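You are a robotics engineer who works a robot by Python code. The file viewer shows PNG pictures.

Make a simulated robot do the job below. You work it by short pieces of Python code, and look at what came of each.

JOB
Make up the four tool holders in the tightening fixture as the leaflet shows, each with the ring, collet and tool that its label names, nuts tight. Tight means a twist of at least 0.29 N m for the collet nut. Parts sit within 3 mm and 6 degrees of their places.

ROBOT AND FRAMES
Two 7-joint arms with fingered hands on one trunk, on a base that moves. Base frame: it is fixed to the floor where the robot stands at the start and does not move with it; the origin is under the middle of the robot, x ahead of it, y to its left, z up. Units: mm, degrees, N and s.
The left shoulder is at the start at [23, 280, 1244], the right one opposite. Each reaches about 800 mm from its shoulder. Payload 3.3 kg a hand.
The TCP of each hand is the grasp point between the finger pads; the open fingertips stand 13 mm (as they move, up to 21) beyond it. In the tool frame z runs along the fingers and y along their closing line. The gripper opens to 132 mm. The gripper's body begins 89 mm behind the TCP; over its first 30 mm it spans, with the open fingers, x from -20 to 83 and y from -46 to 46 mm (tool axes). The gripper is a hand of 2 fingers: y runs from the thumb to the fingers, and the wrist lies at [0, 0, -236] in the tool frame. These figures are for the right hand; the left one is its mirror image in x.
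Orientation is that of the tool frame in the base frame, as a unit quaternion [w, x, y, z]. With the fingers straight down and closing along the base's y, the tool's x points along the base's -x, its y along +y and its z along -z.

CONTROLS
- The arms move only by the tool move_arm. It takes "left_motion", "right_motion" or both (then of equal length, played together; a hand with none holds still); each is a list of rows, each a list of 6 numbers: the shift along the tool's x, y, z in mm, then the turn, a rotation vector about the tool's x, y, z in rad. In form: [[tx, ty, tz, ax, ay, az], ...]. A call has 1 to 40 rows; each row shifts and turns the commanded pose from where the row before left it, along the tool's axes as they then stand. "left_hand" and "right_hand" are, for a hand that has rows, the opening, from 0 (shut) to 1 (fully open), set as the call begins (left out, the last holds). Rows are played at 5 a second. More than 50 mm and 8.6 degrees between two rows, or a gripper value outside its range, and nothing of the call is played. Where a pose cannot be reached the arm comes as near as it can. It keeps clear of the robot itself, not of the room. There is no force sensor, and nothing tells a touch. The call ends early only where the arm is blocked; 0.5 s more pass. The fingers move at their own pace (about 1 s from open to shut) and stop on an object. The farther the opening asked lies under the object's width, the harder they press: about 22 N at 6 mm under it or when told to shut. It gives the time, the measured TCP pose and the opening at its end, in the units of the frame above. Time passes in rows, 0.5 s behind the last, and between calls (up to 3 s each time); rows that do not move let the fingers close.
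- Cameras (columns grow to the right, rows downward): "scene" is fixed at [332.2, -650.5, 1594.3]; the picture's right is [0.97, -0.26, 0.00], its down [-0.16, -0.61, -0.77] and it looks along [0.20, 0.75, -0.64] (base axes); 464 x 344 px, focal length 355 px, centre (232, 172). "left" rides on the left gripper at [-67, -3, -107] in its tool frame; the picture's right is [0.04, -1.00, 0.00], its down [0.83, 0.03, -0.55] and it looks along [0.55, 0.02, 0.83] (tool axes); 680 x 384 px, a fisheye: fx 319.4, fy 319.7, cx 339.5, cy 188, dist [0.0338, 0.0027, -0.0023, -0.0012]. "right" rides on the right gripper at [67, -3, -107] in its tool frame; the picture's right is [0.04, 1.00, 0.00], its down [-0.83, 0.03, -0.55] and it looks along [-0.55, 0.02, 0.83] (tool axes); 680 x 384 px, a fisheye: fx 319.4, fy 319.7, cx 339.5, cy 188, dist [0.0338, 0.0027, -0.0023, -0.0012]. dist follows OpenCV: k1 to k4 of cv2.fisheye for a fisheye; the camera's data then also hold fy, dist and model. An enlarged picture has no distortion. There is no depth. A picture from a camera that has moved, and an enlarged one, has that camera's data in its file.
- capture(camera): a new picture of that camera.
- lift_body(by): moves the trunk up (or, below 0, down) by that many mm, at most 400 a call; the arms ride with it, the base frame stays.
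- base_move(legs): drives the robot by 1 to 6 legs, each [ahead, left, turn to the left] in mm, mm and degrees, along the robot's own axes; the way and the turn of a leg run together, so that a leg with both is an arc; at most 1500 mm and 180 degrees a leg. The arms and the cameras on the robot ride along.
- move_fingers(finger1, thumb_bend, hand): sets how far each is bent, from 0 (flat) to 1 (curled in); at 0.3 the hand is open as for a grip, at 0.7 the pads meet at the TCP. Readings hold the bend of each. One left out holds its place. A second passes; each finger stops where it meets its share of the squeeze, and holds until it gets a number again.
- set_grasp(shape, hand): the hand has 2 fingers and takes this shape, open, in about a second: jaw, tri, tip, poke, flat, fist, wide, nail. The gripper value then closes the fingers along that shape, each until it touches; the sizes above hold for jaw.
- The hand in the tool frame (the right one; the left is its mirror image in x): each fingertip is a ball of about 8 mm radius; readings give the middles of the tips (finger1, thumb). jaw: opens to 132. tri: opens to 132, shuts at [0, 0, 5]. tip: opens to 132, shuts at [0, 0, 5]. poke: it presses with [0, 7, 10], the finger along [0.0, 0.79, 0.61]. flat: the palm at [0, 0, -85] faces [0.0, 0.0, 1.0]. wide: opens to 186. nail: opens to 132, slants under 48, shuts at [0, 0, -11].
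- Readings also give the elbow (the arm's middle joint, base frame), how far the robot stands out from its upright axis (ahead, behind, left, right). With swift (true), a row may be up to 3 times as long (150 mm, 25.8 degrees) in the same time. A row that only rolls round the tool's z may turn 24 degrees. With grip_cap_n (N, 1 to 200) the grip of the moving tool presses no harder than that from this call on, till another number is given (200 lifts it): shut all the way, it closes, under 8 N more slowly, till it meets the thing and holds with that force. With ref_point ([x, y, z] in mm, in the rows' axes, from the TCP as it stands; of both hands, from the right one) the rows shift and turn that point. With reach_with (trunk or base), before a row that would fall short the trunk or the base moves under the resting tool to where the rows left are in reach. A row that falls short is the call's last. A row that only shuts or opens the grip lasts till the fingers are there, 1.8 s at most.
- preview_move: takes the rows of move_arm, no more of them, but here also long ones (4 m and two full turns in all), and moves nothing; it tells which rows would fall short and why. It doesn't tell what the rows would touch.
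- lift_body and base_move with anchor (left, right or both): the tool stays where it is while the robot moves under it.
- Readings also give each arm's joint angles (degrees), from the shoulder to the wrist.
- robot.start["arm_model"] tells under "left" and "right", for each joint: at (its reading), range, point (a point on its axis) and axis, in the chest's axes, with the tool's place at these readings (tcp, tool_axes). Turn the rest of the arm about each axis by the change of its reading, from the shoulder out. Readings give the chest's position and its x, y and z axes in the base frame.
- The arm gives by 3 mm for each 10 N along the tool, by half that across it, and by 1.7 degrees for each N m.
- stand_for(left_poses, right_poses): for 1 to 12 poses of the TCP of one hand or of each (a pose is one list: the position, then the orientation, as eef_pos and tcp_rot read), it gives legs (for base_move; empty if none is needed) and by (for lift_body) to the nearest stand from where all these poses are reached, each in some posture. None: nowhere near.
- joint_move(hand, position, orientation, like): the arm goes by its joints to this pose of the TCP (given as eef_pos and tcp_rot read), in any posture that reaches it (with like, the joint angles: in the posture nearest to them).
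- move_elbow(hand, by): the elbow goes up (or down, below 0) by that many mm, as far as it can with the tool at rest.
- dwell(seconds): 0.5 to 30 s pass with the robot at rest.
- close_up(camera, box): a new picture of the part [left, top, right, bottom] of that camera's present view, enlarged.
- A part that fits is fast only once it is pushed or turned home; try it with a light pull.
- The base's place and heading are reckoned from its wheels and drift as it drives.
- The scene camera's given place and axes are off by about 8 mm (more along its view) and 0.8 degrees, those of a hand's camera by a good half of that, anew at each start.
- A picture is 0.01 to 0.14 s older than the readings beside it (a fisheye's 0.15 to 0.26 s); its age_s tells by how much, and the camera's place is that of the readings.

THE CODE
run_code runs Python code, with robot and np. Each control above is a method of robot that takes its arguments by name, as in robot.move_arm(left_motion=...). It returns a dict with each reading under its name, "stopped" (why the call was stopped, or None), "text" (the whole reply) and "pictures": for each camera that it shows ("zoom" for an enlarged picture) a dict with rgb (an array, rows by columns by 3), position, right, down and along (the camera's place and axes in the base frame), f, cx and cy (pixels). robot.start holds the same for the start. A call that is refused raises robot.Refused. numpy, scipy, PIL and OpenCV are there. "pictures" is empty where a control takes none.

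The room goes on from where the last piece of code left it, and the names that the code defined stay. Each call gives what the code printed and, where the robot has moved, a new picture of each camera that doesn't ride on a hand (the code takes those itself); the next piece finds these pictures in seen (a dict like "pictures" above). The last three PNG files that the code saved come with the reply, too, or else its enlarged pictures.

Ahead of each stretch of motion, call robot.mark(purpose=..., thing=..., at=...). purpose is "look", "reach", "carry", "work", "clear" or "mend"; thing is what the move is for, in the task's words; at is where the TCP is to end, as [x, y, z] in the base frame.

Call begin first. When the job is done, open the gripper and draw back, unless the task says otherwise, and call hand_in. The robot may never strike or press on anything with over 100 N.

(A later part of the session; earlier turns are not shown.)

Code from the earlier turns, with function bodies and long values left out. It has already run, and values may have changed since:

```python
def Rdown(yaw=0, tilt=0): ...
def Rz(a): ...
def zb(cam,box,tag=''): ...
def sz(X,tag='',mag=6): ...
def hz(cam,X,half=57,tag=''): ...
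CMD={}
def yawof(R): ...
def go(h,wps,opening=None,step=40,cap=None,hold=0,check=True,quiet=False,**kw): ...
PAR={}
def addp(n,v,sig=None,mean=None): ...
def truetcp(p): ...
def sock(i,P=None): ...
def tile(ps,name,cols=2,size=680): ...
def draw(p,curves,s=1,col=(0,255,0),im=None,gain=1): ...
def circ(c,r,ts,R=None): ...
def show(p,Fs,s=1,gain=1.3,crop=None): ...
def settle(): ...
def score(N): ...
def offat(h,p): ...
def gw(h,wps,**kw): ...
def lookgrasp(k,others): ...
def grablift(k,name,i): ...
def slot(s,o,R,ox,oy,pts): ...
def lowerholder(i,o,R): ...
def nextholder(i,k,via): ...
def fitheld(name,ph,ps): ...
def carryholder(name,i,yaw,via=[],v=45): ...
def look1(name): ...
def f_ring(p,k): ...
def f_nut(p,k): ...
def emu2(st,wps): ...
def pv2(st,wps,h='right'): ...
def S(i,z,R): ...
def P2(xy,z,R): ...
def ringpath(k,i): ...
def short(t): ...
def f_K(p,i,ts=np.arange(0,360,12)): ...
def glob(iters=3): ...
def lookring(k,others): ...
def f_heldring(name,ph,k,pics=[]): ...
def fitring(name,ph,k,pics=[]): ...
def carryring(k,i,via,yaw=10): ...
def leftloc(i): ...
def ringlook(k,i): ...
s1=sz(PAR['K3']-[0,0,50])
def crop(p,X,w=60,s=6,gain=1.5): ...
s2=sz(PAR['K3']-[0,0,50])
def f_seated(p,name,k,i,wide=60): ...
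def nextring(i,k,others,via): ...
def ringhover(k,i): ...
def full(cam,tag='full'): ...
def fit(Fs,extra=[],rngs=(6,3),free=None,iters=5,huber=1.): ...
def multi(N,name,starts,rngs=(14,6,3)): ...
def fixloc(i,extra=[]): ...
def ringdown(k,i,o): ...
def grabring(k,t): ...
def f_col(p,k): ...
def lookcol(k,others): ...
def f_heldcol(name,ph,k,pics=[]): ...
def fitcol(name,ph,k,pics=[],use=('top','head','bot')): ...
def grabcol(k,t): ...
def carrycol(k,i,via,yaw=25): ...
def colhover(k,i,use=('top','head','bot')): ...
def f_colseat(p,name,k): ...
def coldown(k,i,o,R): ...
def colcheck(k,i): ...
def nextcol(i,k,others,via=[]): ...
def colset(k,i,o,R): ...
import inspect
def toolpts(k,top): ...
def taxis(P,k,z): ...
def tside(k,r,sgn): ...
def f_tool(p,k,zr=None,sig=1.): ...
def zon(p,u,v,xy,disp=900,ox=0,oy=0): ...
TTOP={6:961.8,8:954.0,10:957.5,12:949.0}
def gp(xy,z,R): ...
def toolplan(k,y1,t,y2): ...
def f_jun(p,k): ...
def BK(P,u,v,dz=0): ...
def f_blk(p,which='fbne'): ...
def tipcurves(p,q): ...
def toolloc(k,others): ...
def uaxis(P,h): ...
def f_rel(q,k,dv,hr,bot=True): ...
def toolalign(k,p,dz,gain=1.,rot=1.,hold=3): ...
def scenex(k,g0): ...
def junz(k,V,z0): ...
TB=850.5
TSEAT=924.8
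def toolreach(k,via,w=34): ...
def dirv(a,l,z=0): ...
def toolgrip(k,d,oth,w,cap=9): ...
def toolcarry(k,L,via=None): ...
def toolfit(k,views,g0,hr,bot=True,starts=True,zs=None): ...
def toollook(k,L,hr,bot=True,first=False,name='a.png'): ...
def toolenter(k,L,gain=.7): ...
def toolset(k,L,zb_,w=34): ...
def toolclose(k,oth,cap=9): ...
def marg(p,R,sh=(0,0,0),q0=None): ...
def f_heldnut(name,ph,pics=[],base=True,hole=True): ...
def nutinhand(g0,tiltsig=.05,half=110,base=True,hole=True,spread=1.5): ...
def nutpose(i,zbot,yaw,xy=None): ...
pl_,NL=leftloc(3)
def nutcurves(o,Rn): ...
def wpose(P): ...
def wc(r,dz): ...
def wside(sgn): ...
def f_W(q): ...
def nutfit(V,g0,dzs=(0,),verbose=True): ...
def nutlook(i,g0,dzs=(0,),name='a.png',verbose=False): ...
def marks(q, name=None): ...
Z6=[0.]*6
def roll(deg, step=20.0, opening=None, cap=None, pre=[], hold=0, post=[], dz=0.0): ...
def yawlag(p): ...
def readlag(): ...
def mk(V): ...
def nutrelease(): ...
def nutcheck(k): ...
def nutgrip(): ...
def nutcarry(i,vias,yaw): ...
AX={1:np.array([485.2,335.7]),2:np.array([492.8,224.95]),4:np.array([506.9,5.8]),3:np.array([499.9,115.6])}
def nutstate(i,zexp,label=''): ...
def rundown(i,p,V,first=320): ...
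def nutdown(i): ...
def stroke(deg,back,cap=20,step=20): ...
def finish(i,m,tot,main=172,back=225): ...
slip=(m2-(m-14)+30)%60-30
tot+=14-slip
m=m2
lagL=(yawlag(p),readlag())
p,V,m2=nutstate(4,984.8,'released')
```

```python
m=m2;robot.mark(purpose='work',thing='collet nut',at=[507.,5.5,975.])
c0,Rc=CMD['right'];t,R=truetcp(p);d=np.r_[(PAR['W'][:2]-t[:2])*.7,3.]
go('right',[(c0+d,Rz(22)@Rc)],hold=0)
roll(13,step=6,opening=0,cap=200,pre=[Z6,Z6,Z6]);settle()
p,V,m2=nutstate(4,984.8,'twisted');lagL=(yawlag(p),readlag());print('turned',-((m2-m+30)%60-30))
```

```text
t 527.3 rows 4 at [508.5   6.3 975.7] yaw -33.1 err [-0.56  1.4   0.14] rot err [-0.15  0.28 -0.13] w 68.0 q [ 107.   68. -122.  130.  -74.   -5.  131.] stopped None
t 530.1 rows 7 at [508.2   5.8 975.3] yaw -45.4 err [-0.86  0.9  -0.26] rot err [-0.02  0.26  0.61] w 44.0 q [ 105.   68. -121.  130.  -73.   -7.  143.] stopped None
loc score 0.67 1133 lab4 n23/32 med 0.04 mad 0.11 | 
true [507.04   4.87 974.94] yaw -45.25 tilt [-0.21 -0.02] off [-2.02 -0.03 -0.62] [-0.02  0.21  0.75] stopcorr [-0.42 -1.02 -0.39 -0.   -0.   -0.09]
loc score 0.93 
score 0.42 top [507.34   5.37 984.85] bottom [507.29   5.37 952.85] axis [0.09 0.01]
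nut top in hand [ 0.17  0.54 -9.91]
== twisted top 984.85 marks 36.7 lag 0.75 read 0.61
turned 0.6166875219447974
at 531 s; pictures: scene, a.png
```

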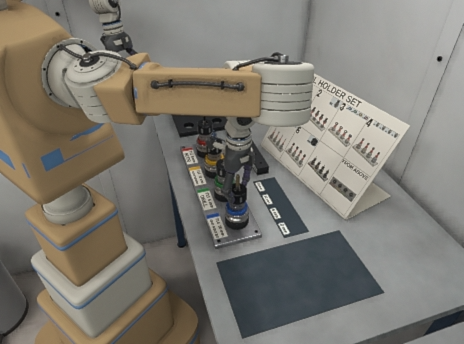

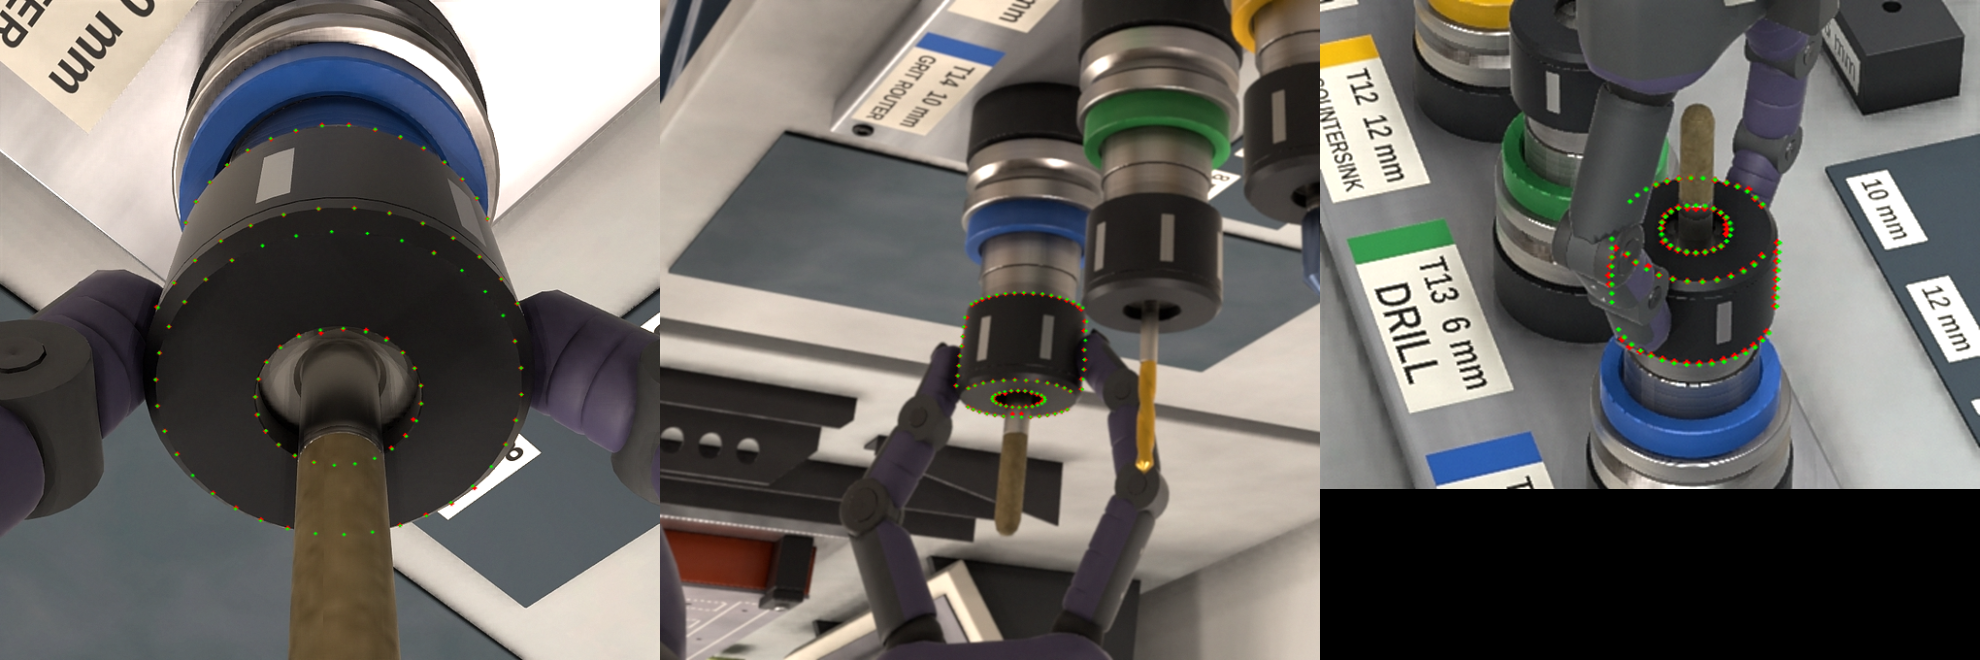

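```python
nutrelease();print('spring-back',lagL[1]-readlag())
c0,Rc=CMD['right'];y0=yawof(Rc)
robot.mark(purpose='clear',thing='tool holders',at=[540,-150,1100])
gw('right',[(np.r_[AX[4],1058],Rdown(y0+32),24),(np.array([530,-70,1088.]),Rdown(y0+72)),(np.array([545,-150,1100.]),Rdown(y0+112))],opening=1.0,hold=1);settle()
p=full('right');pl_=full('left')
s1=sz(np.array([490,280,945]));s2=sz(np.array([503,60,945]));s3=zb('scene',[160,100,300,260],'final')
tile([p,pl_,s1,s2,s3],'a.png',3,660)
```

```text
t 531.7 rows 1 at [508.4   6.2 975.5] yaw -46.1 err [-0.66  1.3  -0.06] rot err [-0.02  0.26 -0.05] w 67.6 q [ 105.   68. -121.  130.  -73.   -7.  144.] stopped None
spring-back 0.661472547529882
Traceback (most recent call last):
  File "code178", line 4, in <module>
    gw('right',[(np.r_[AX[4],1058],Rdown(y0+32),24),(np.array([530,-70,1088.]),Rdown(y0+72)),(np.array([545,-150,1100.]),Rdown(y0+112))],opening=1.0,hold=1);settle()
    ~~^^^^^^^^^^^^^^^^^^^^^^^^^^^^^^^^^^^^^^^^^^^^^^^^^^^^^^^^^^^^^^^^^^^^^^^^^^^^^^^^^^^^^^^^^^^^^^^^^^^^^^^^^^^^^^^^^^^^^^^^^^^^^^^^^^^^^^^^^^^^^^^^^^^^^^
  File "code44", line 6, in gw
    r=go(h,[(np.array(w[0],float)-offat(h,np.array(w[0],float)),w[1])+tuple(w[2:]) for w in wps],**kw)
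  File "code23", line 26, in go
    if 'every row' not in t: raise RuntimeError(t)
                             ^^^^^^^^^^^^^^^^^^^^^
RuntimeError: right hand would fall short: row 9, 10, 11, 12, 13, 14, 15, 16 (row 9: joint 3, 5 at its end (1 is at the shoulder); short by 15.0 mm and 7.0 degrees; another posture of the arm reaches the last pose; with reach_with the robot looks for a place from which the rows are in reach)
at 532 s; pictures: scene
```

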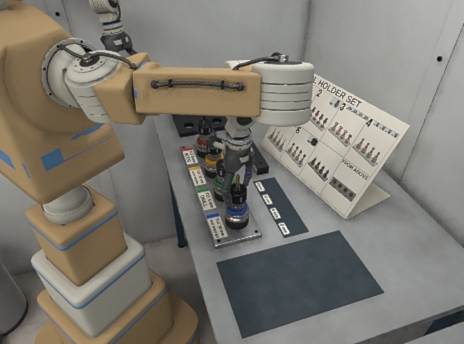

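```python
gw('right',[(np.r_[AX[4],1056],Rdown(y0+32),24),(np.array([556,-66,1060.]),Rdown(y0+72)),(np.array([580,-165,1035.]),Rdown(y0+112))],opening=0.7,hold=1);settle()
p=full('right');pl_=full('left')
s1=sz(np.array([490,280,945]));s2=sz(np.array([503,60,945]));s3=zb('scene',[160,100,300,260],'final')
tile([p,pl_,s1,s2,s3],'a.png',3,660)
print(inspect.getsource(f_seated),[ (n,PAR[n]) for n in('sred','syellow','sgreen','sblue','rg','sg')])
```

```text
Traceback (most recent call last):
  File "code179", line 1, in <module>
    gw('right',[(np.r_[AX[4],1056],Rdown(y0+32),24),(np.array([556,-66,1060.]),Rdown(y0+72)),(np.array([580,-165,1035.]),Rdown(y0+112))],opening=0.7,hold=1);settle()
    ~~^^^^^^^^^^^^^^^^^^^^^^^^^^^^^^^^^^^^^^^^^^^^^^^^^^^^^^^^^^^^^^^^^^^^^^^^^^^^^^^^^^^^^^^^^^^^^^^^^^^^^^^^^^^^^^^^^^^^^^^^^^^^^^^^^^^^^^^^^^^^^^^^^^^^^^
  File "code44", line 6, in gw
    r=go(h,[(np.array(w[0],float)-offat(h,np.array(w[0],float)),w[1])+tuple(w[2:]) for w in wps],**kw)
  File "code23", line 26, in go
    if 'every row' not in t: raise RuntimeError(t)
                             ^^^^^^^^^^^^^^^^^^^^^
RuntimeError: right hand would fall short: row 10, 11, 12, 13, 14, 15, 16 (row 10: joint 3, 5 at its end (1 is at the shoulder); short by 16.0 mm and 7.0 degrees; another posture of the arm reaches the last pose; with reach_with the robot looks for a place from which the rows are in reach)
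at 532 s; pictures: scene
```

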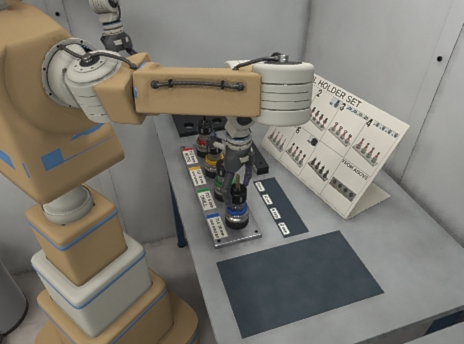

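```python
opts=[[(np.r_[AX[4],1056],Rdown(y0+32),24),(np.array([575,-35,1058.]),Rdown(y0+62)),(np.array([625,-130,1000.]),Rdown(y0+100))],
      [(np.r_[AX[4],1056],Rdown(y0+32),24),(np.array([590,-10,1060.]),Rdown(y0+62)),(np.array([640,-40,1060.]),Rdown(y0+80))],
      [(np.r_[AX[4],1056],Rdown(y0+32),24),(np.array([600,5,1075.]),Rdown(y0+62))]]
for w in opts:
    try:gw('right',w,opening=0.7,hold=1);break
    except RuntimeError as e:print(short(str(e)))
settle()
p=full('right');pl_=full('left')
s1=sz(np.array([490,280,945]));s2=sz(np.array([503,60,945]));s3=zb('scene',[160,100,300,260],'final')
tile([p,pl_,s1,s2,s3],'a.png',3,660)
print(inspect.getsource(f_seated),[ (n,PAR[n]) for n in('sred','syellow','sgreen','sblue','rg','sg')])
```

```text
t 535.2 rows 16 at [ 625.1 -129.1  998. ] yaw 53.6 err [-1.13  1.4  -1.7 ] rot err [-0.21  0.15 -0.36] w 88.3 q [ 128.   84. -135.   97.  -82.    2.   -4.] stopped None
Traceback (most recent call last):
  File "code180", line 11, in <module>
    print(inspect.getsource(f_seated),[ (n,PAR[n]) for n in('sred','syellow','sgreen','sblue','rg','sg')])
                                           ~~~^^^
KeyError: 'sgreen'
at 536 s; pictures: scene, a.png
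```

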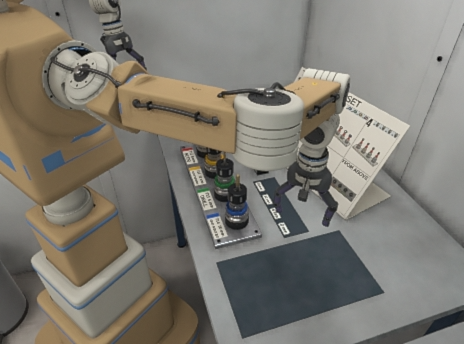

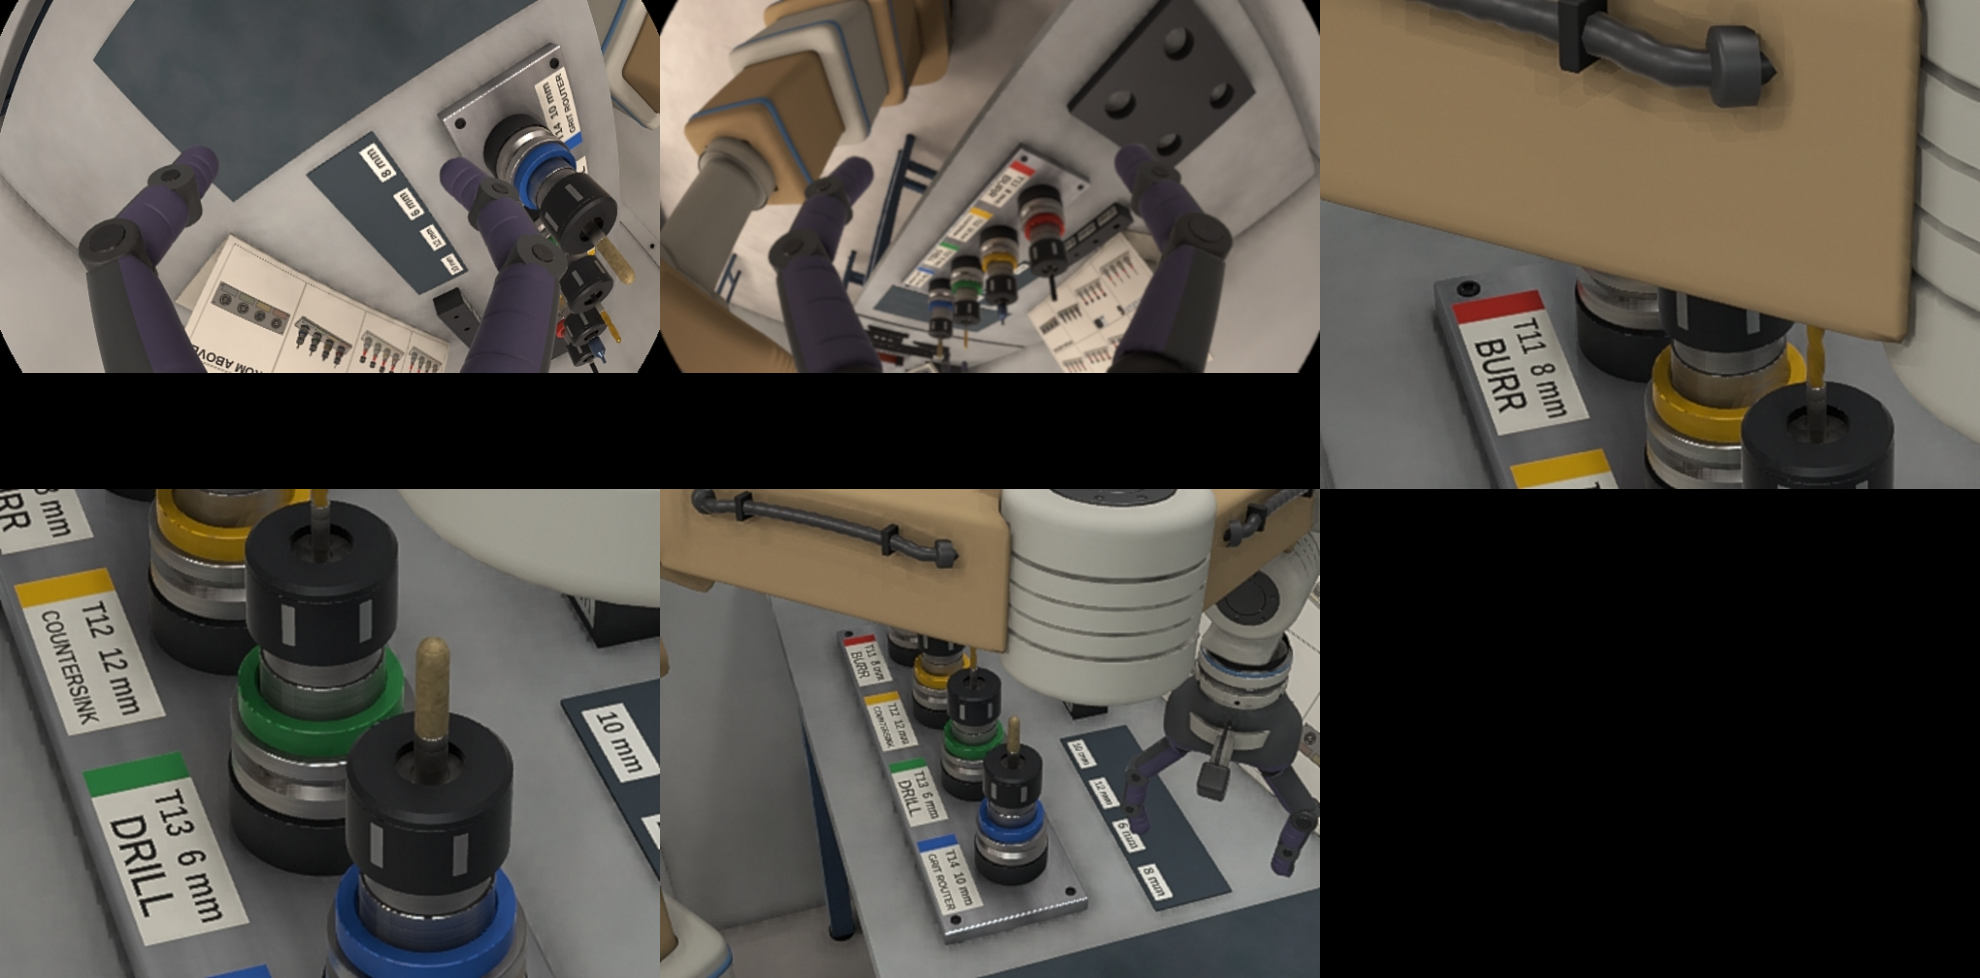

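```python
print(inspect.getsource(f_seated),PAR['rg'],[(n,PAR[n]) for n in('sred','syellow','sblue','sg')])
pl_,NL=leftloc(3)
LV={i:hz('left',np.r_[AX[i],965],57,'final') for i in(1,2,3,4)}
SV={3:s2,4:sz(np.r_[AX[4],950]),2:s1}
ims=[]
for i,k in((1,8),(2,12),(3,6),(4,10)):
    Vv=[LV[i]]+([SV[i]] if i in(3,4) else [])
    addp('W',[*AX[i],984.8,0,0],[1.,1.,3,.7,.7]);G=sum([f_W(q) for q in Vv],[]);fit(G,rngs=(5,3),free=lambda n:n=='W');o,Rn=wpose(PAR)
    top=np.r_[o[:2],TTOP[k]-TB+TSEAT];print(i,'nut top',o,'axis',np.degrees(Rn[:2,2]),'socket',sock(i))
    ims.append(draw(LV[i],[top[None],circ(np.r_[o[:2],PAR['Tj%d'%k][0]-TB+TSEAT],k/2,np.arange(0,360,45))],im=show(LV[i],G,gain=1.3)))
tile(ims,'a.png',2,800)
```

```text
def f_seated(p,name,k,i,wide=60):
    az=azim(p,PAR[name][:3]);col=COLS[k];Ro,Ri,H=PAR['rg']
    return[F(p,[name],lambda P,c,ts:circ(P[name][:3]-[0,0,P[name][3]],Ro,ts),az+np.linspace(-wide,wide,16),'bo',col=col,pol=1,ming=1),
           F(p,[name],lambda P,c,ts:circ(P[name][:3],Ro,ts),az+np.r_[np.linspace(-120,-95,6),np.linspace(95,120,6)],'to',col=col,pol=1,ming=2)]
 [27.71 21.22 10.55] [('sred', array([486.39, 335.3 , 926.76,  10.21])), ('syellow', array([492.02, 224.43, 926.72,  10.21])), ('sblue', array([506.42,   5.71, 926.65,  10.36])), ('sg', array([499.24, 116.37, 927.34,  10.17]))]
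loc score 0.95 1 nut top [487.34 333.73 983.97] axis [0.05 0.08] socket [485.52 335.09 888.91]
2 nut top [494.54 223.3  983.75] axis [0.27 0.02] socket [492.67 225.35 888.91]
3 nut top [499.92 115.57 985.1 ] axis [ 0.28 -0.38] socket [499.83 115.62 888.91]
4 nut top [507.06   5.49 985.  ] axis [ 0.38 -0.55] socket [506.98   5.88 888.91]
at 536 s; pictures: a.png
```

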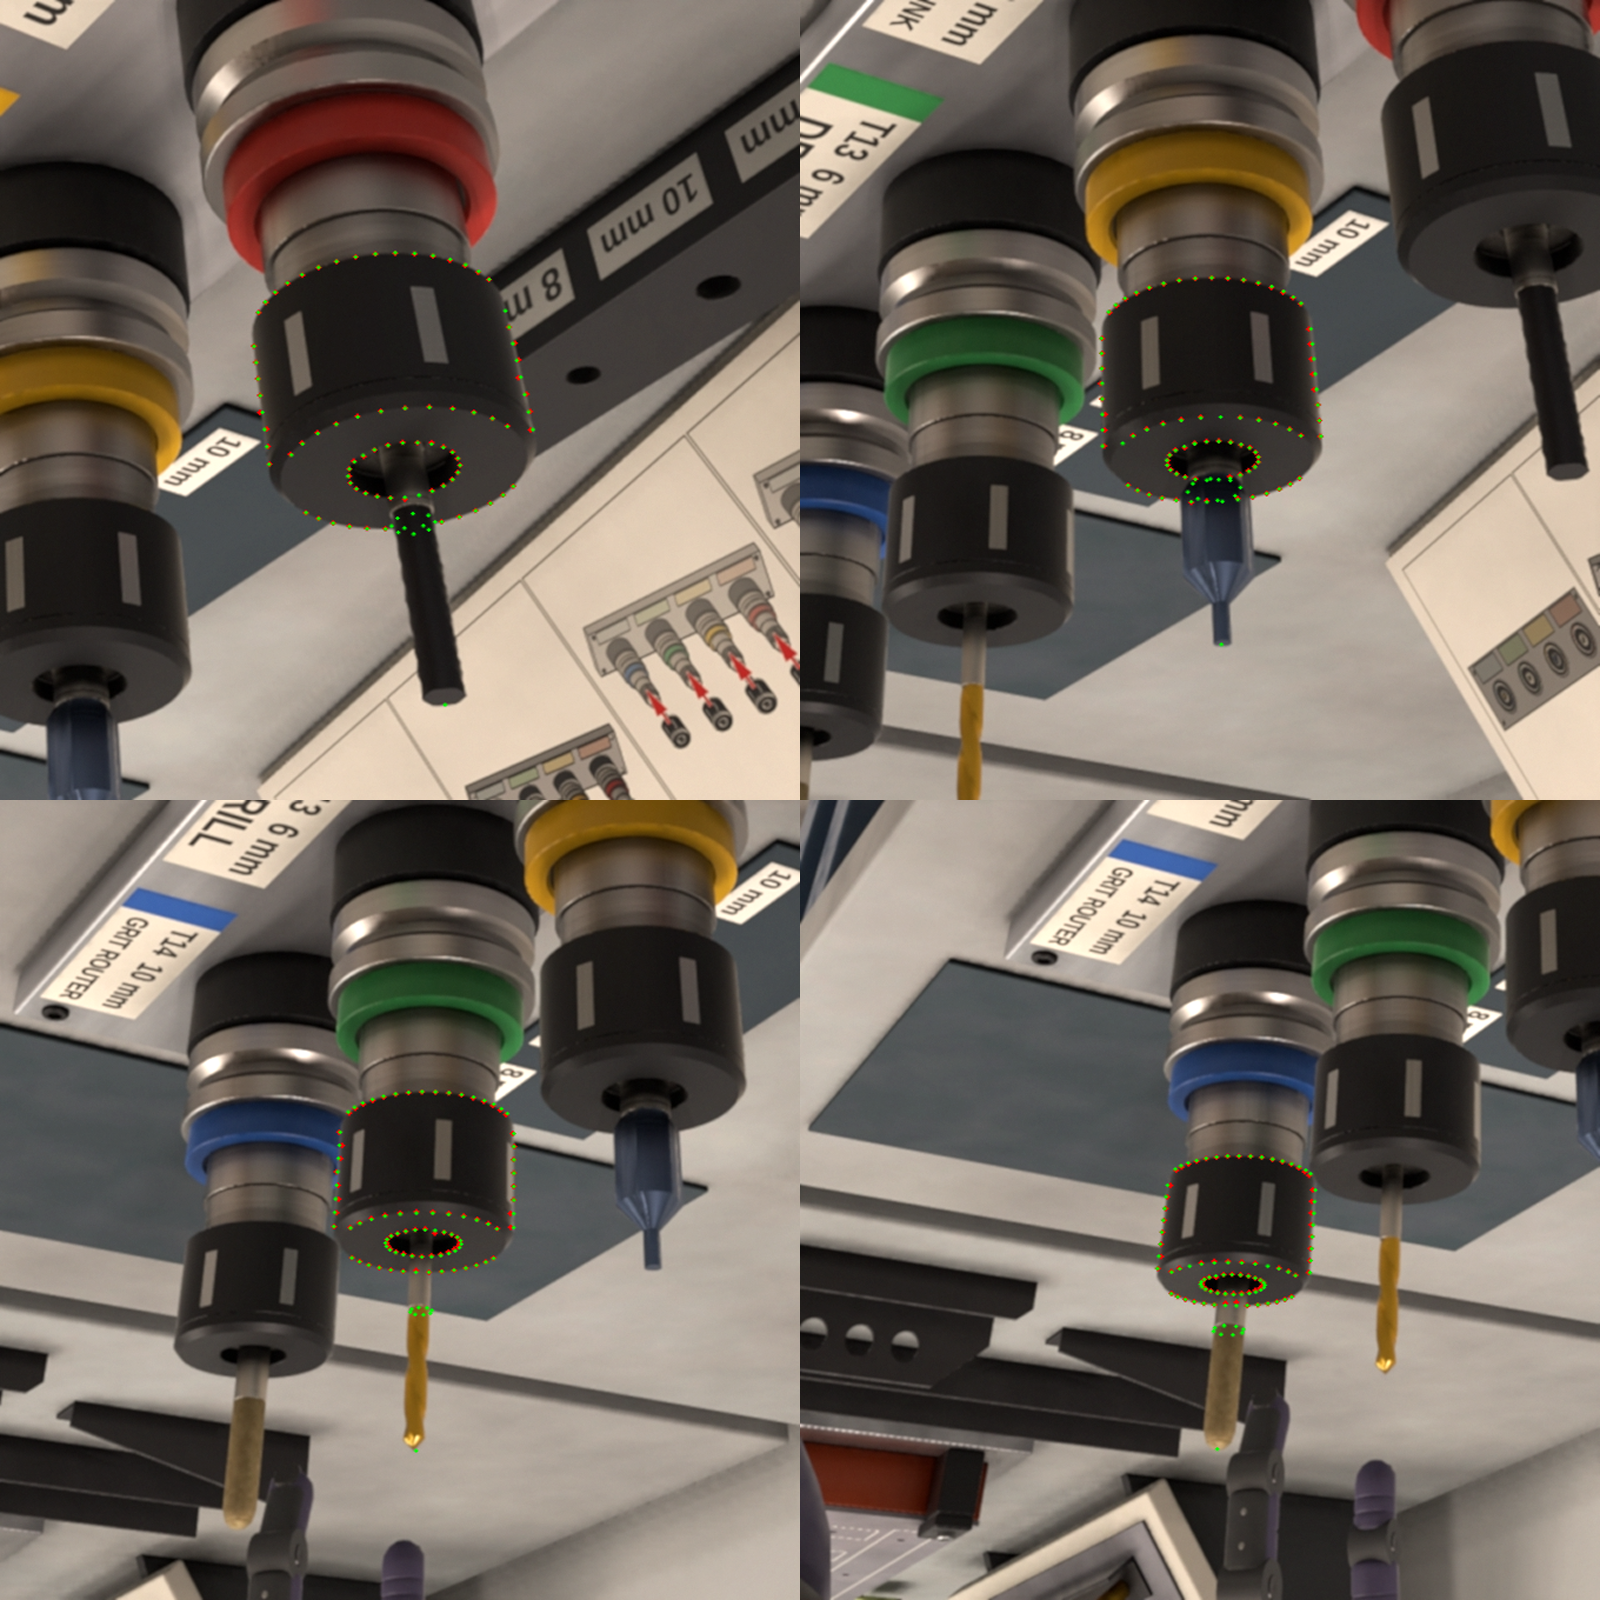

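Request:
hand_in()

```text
Handed in.
```

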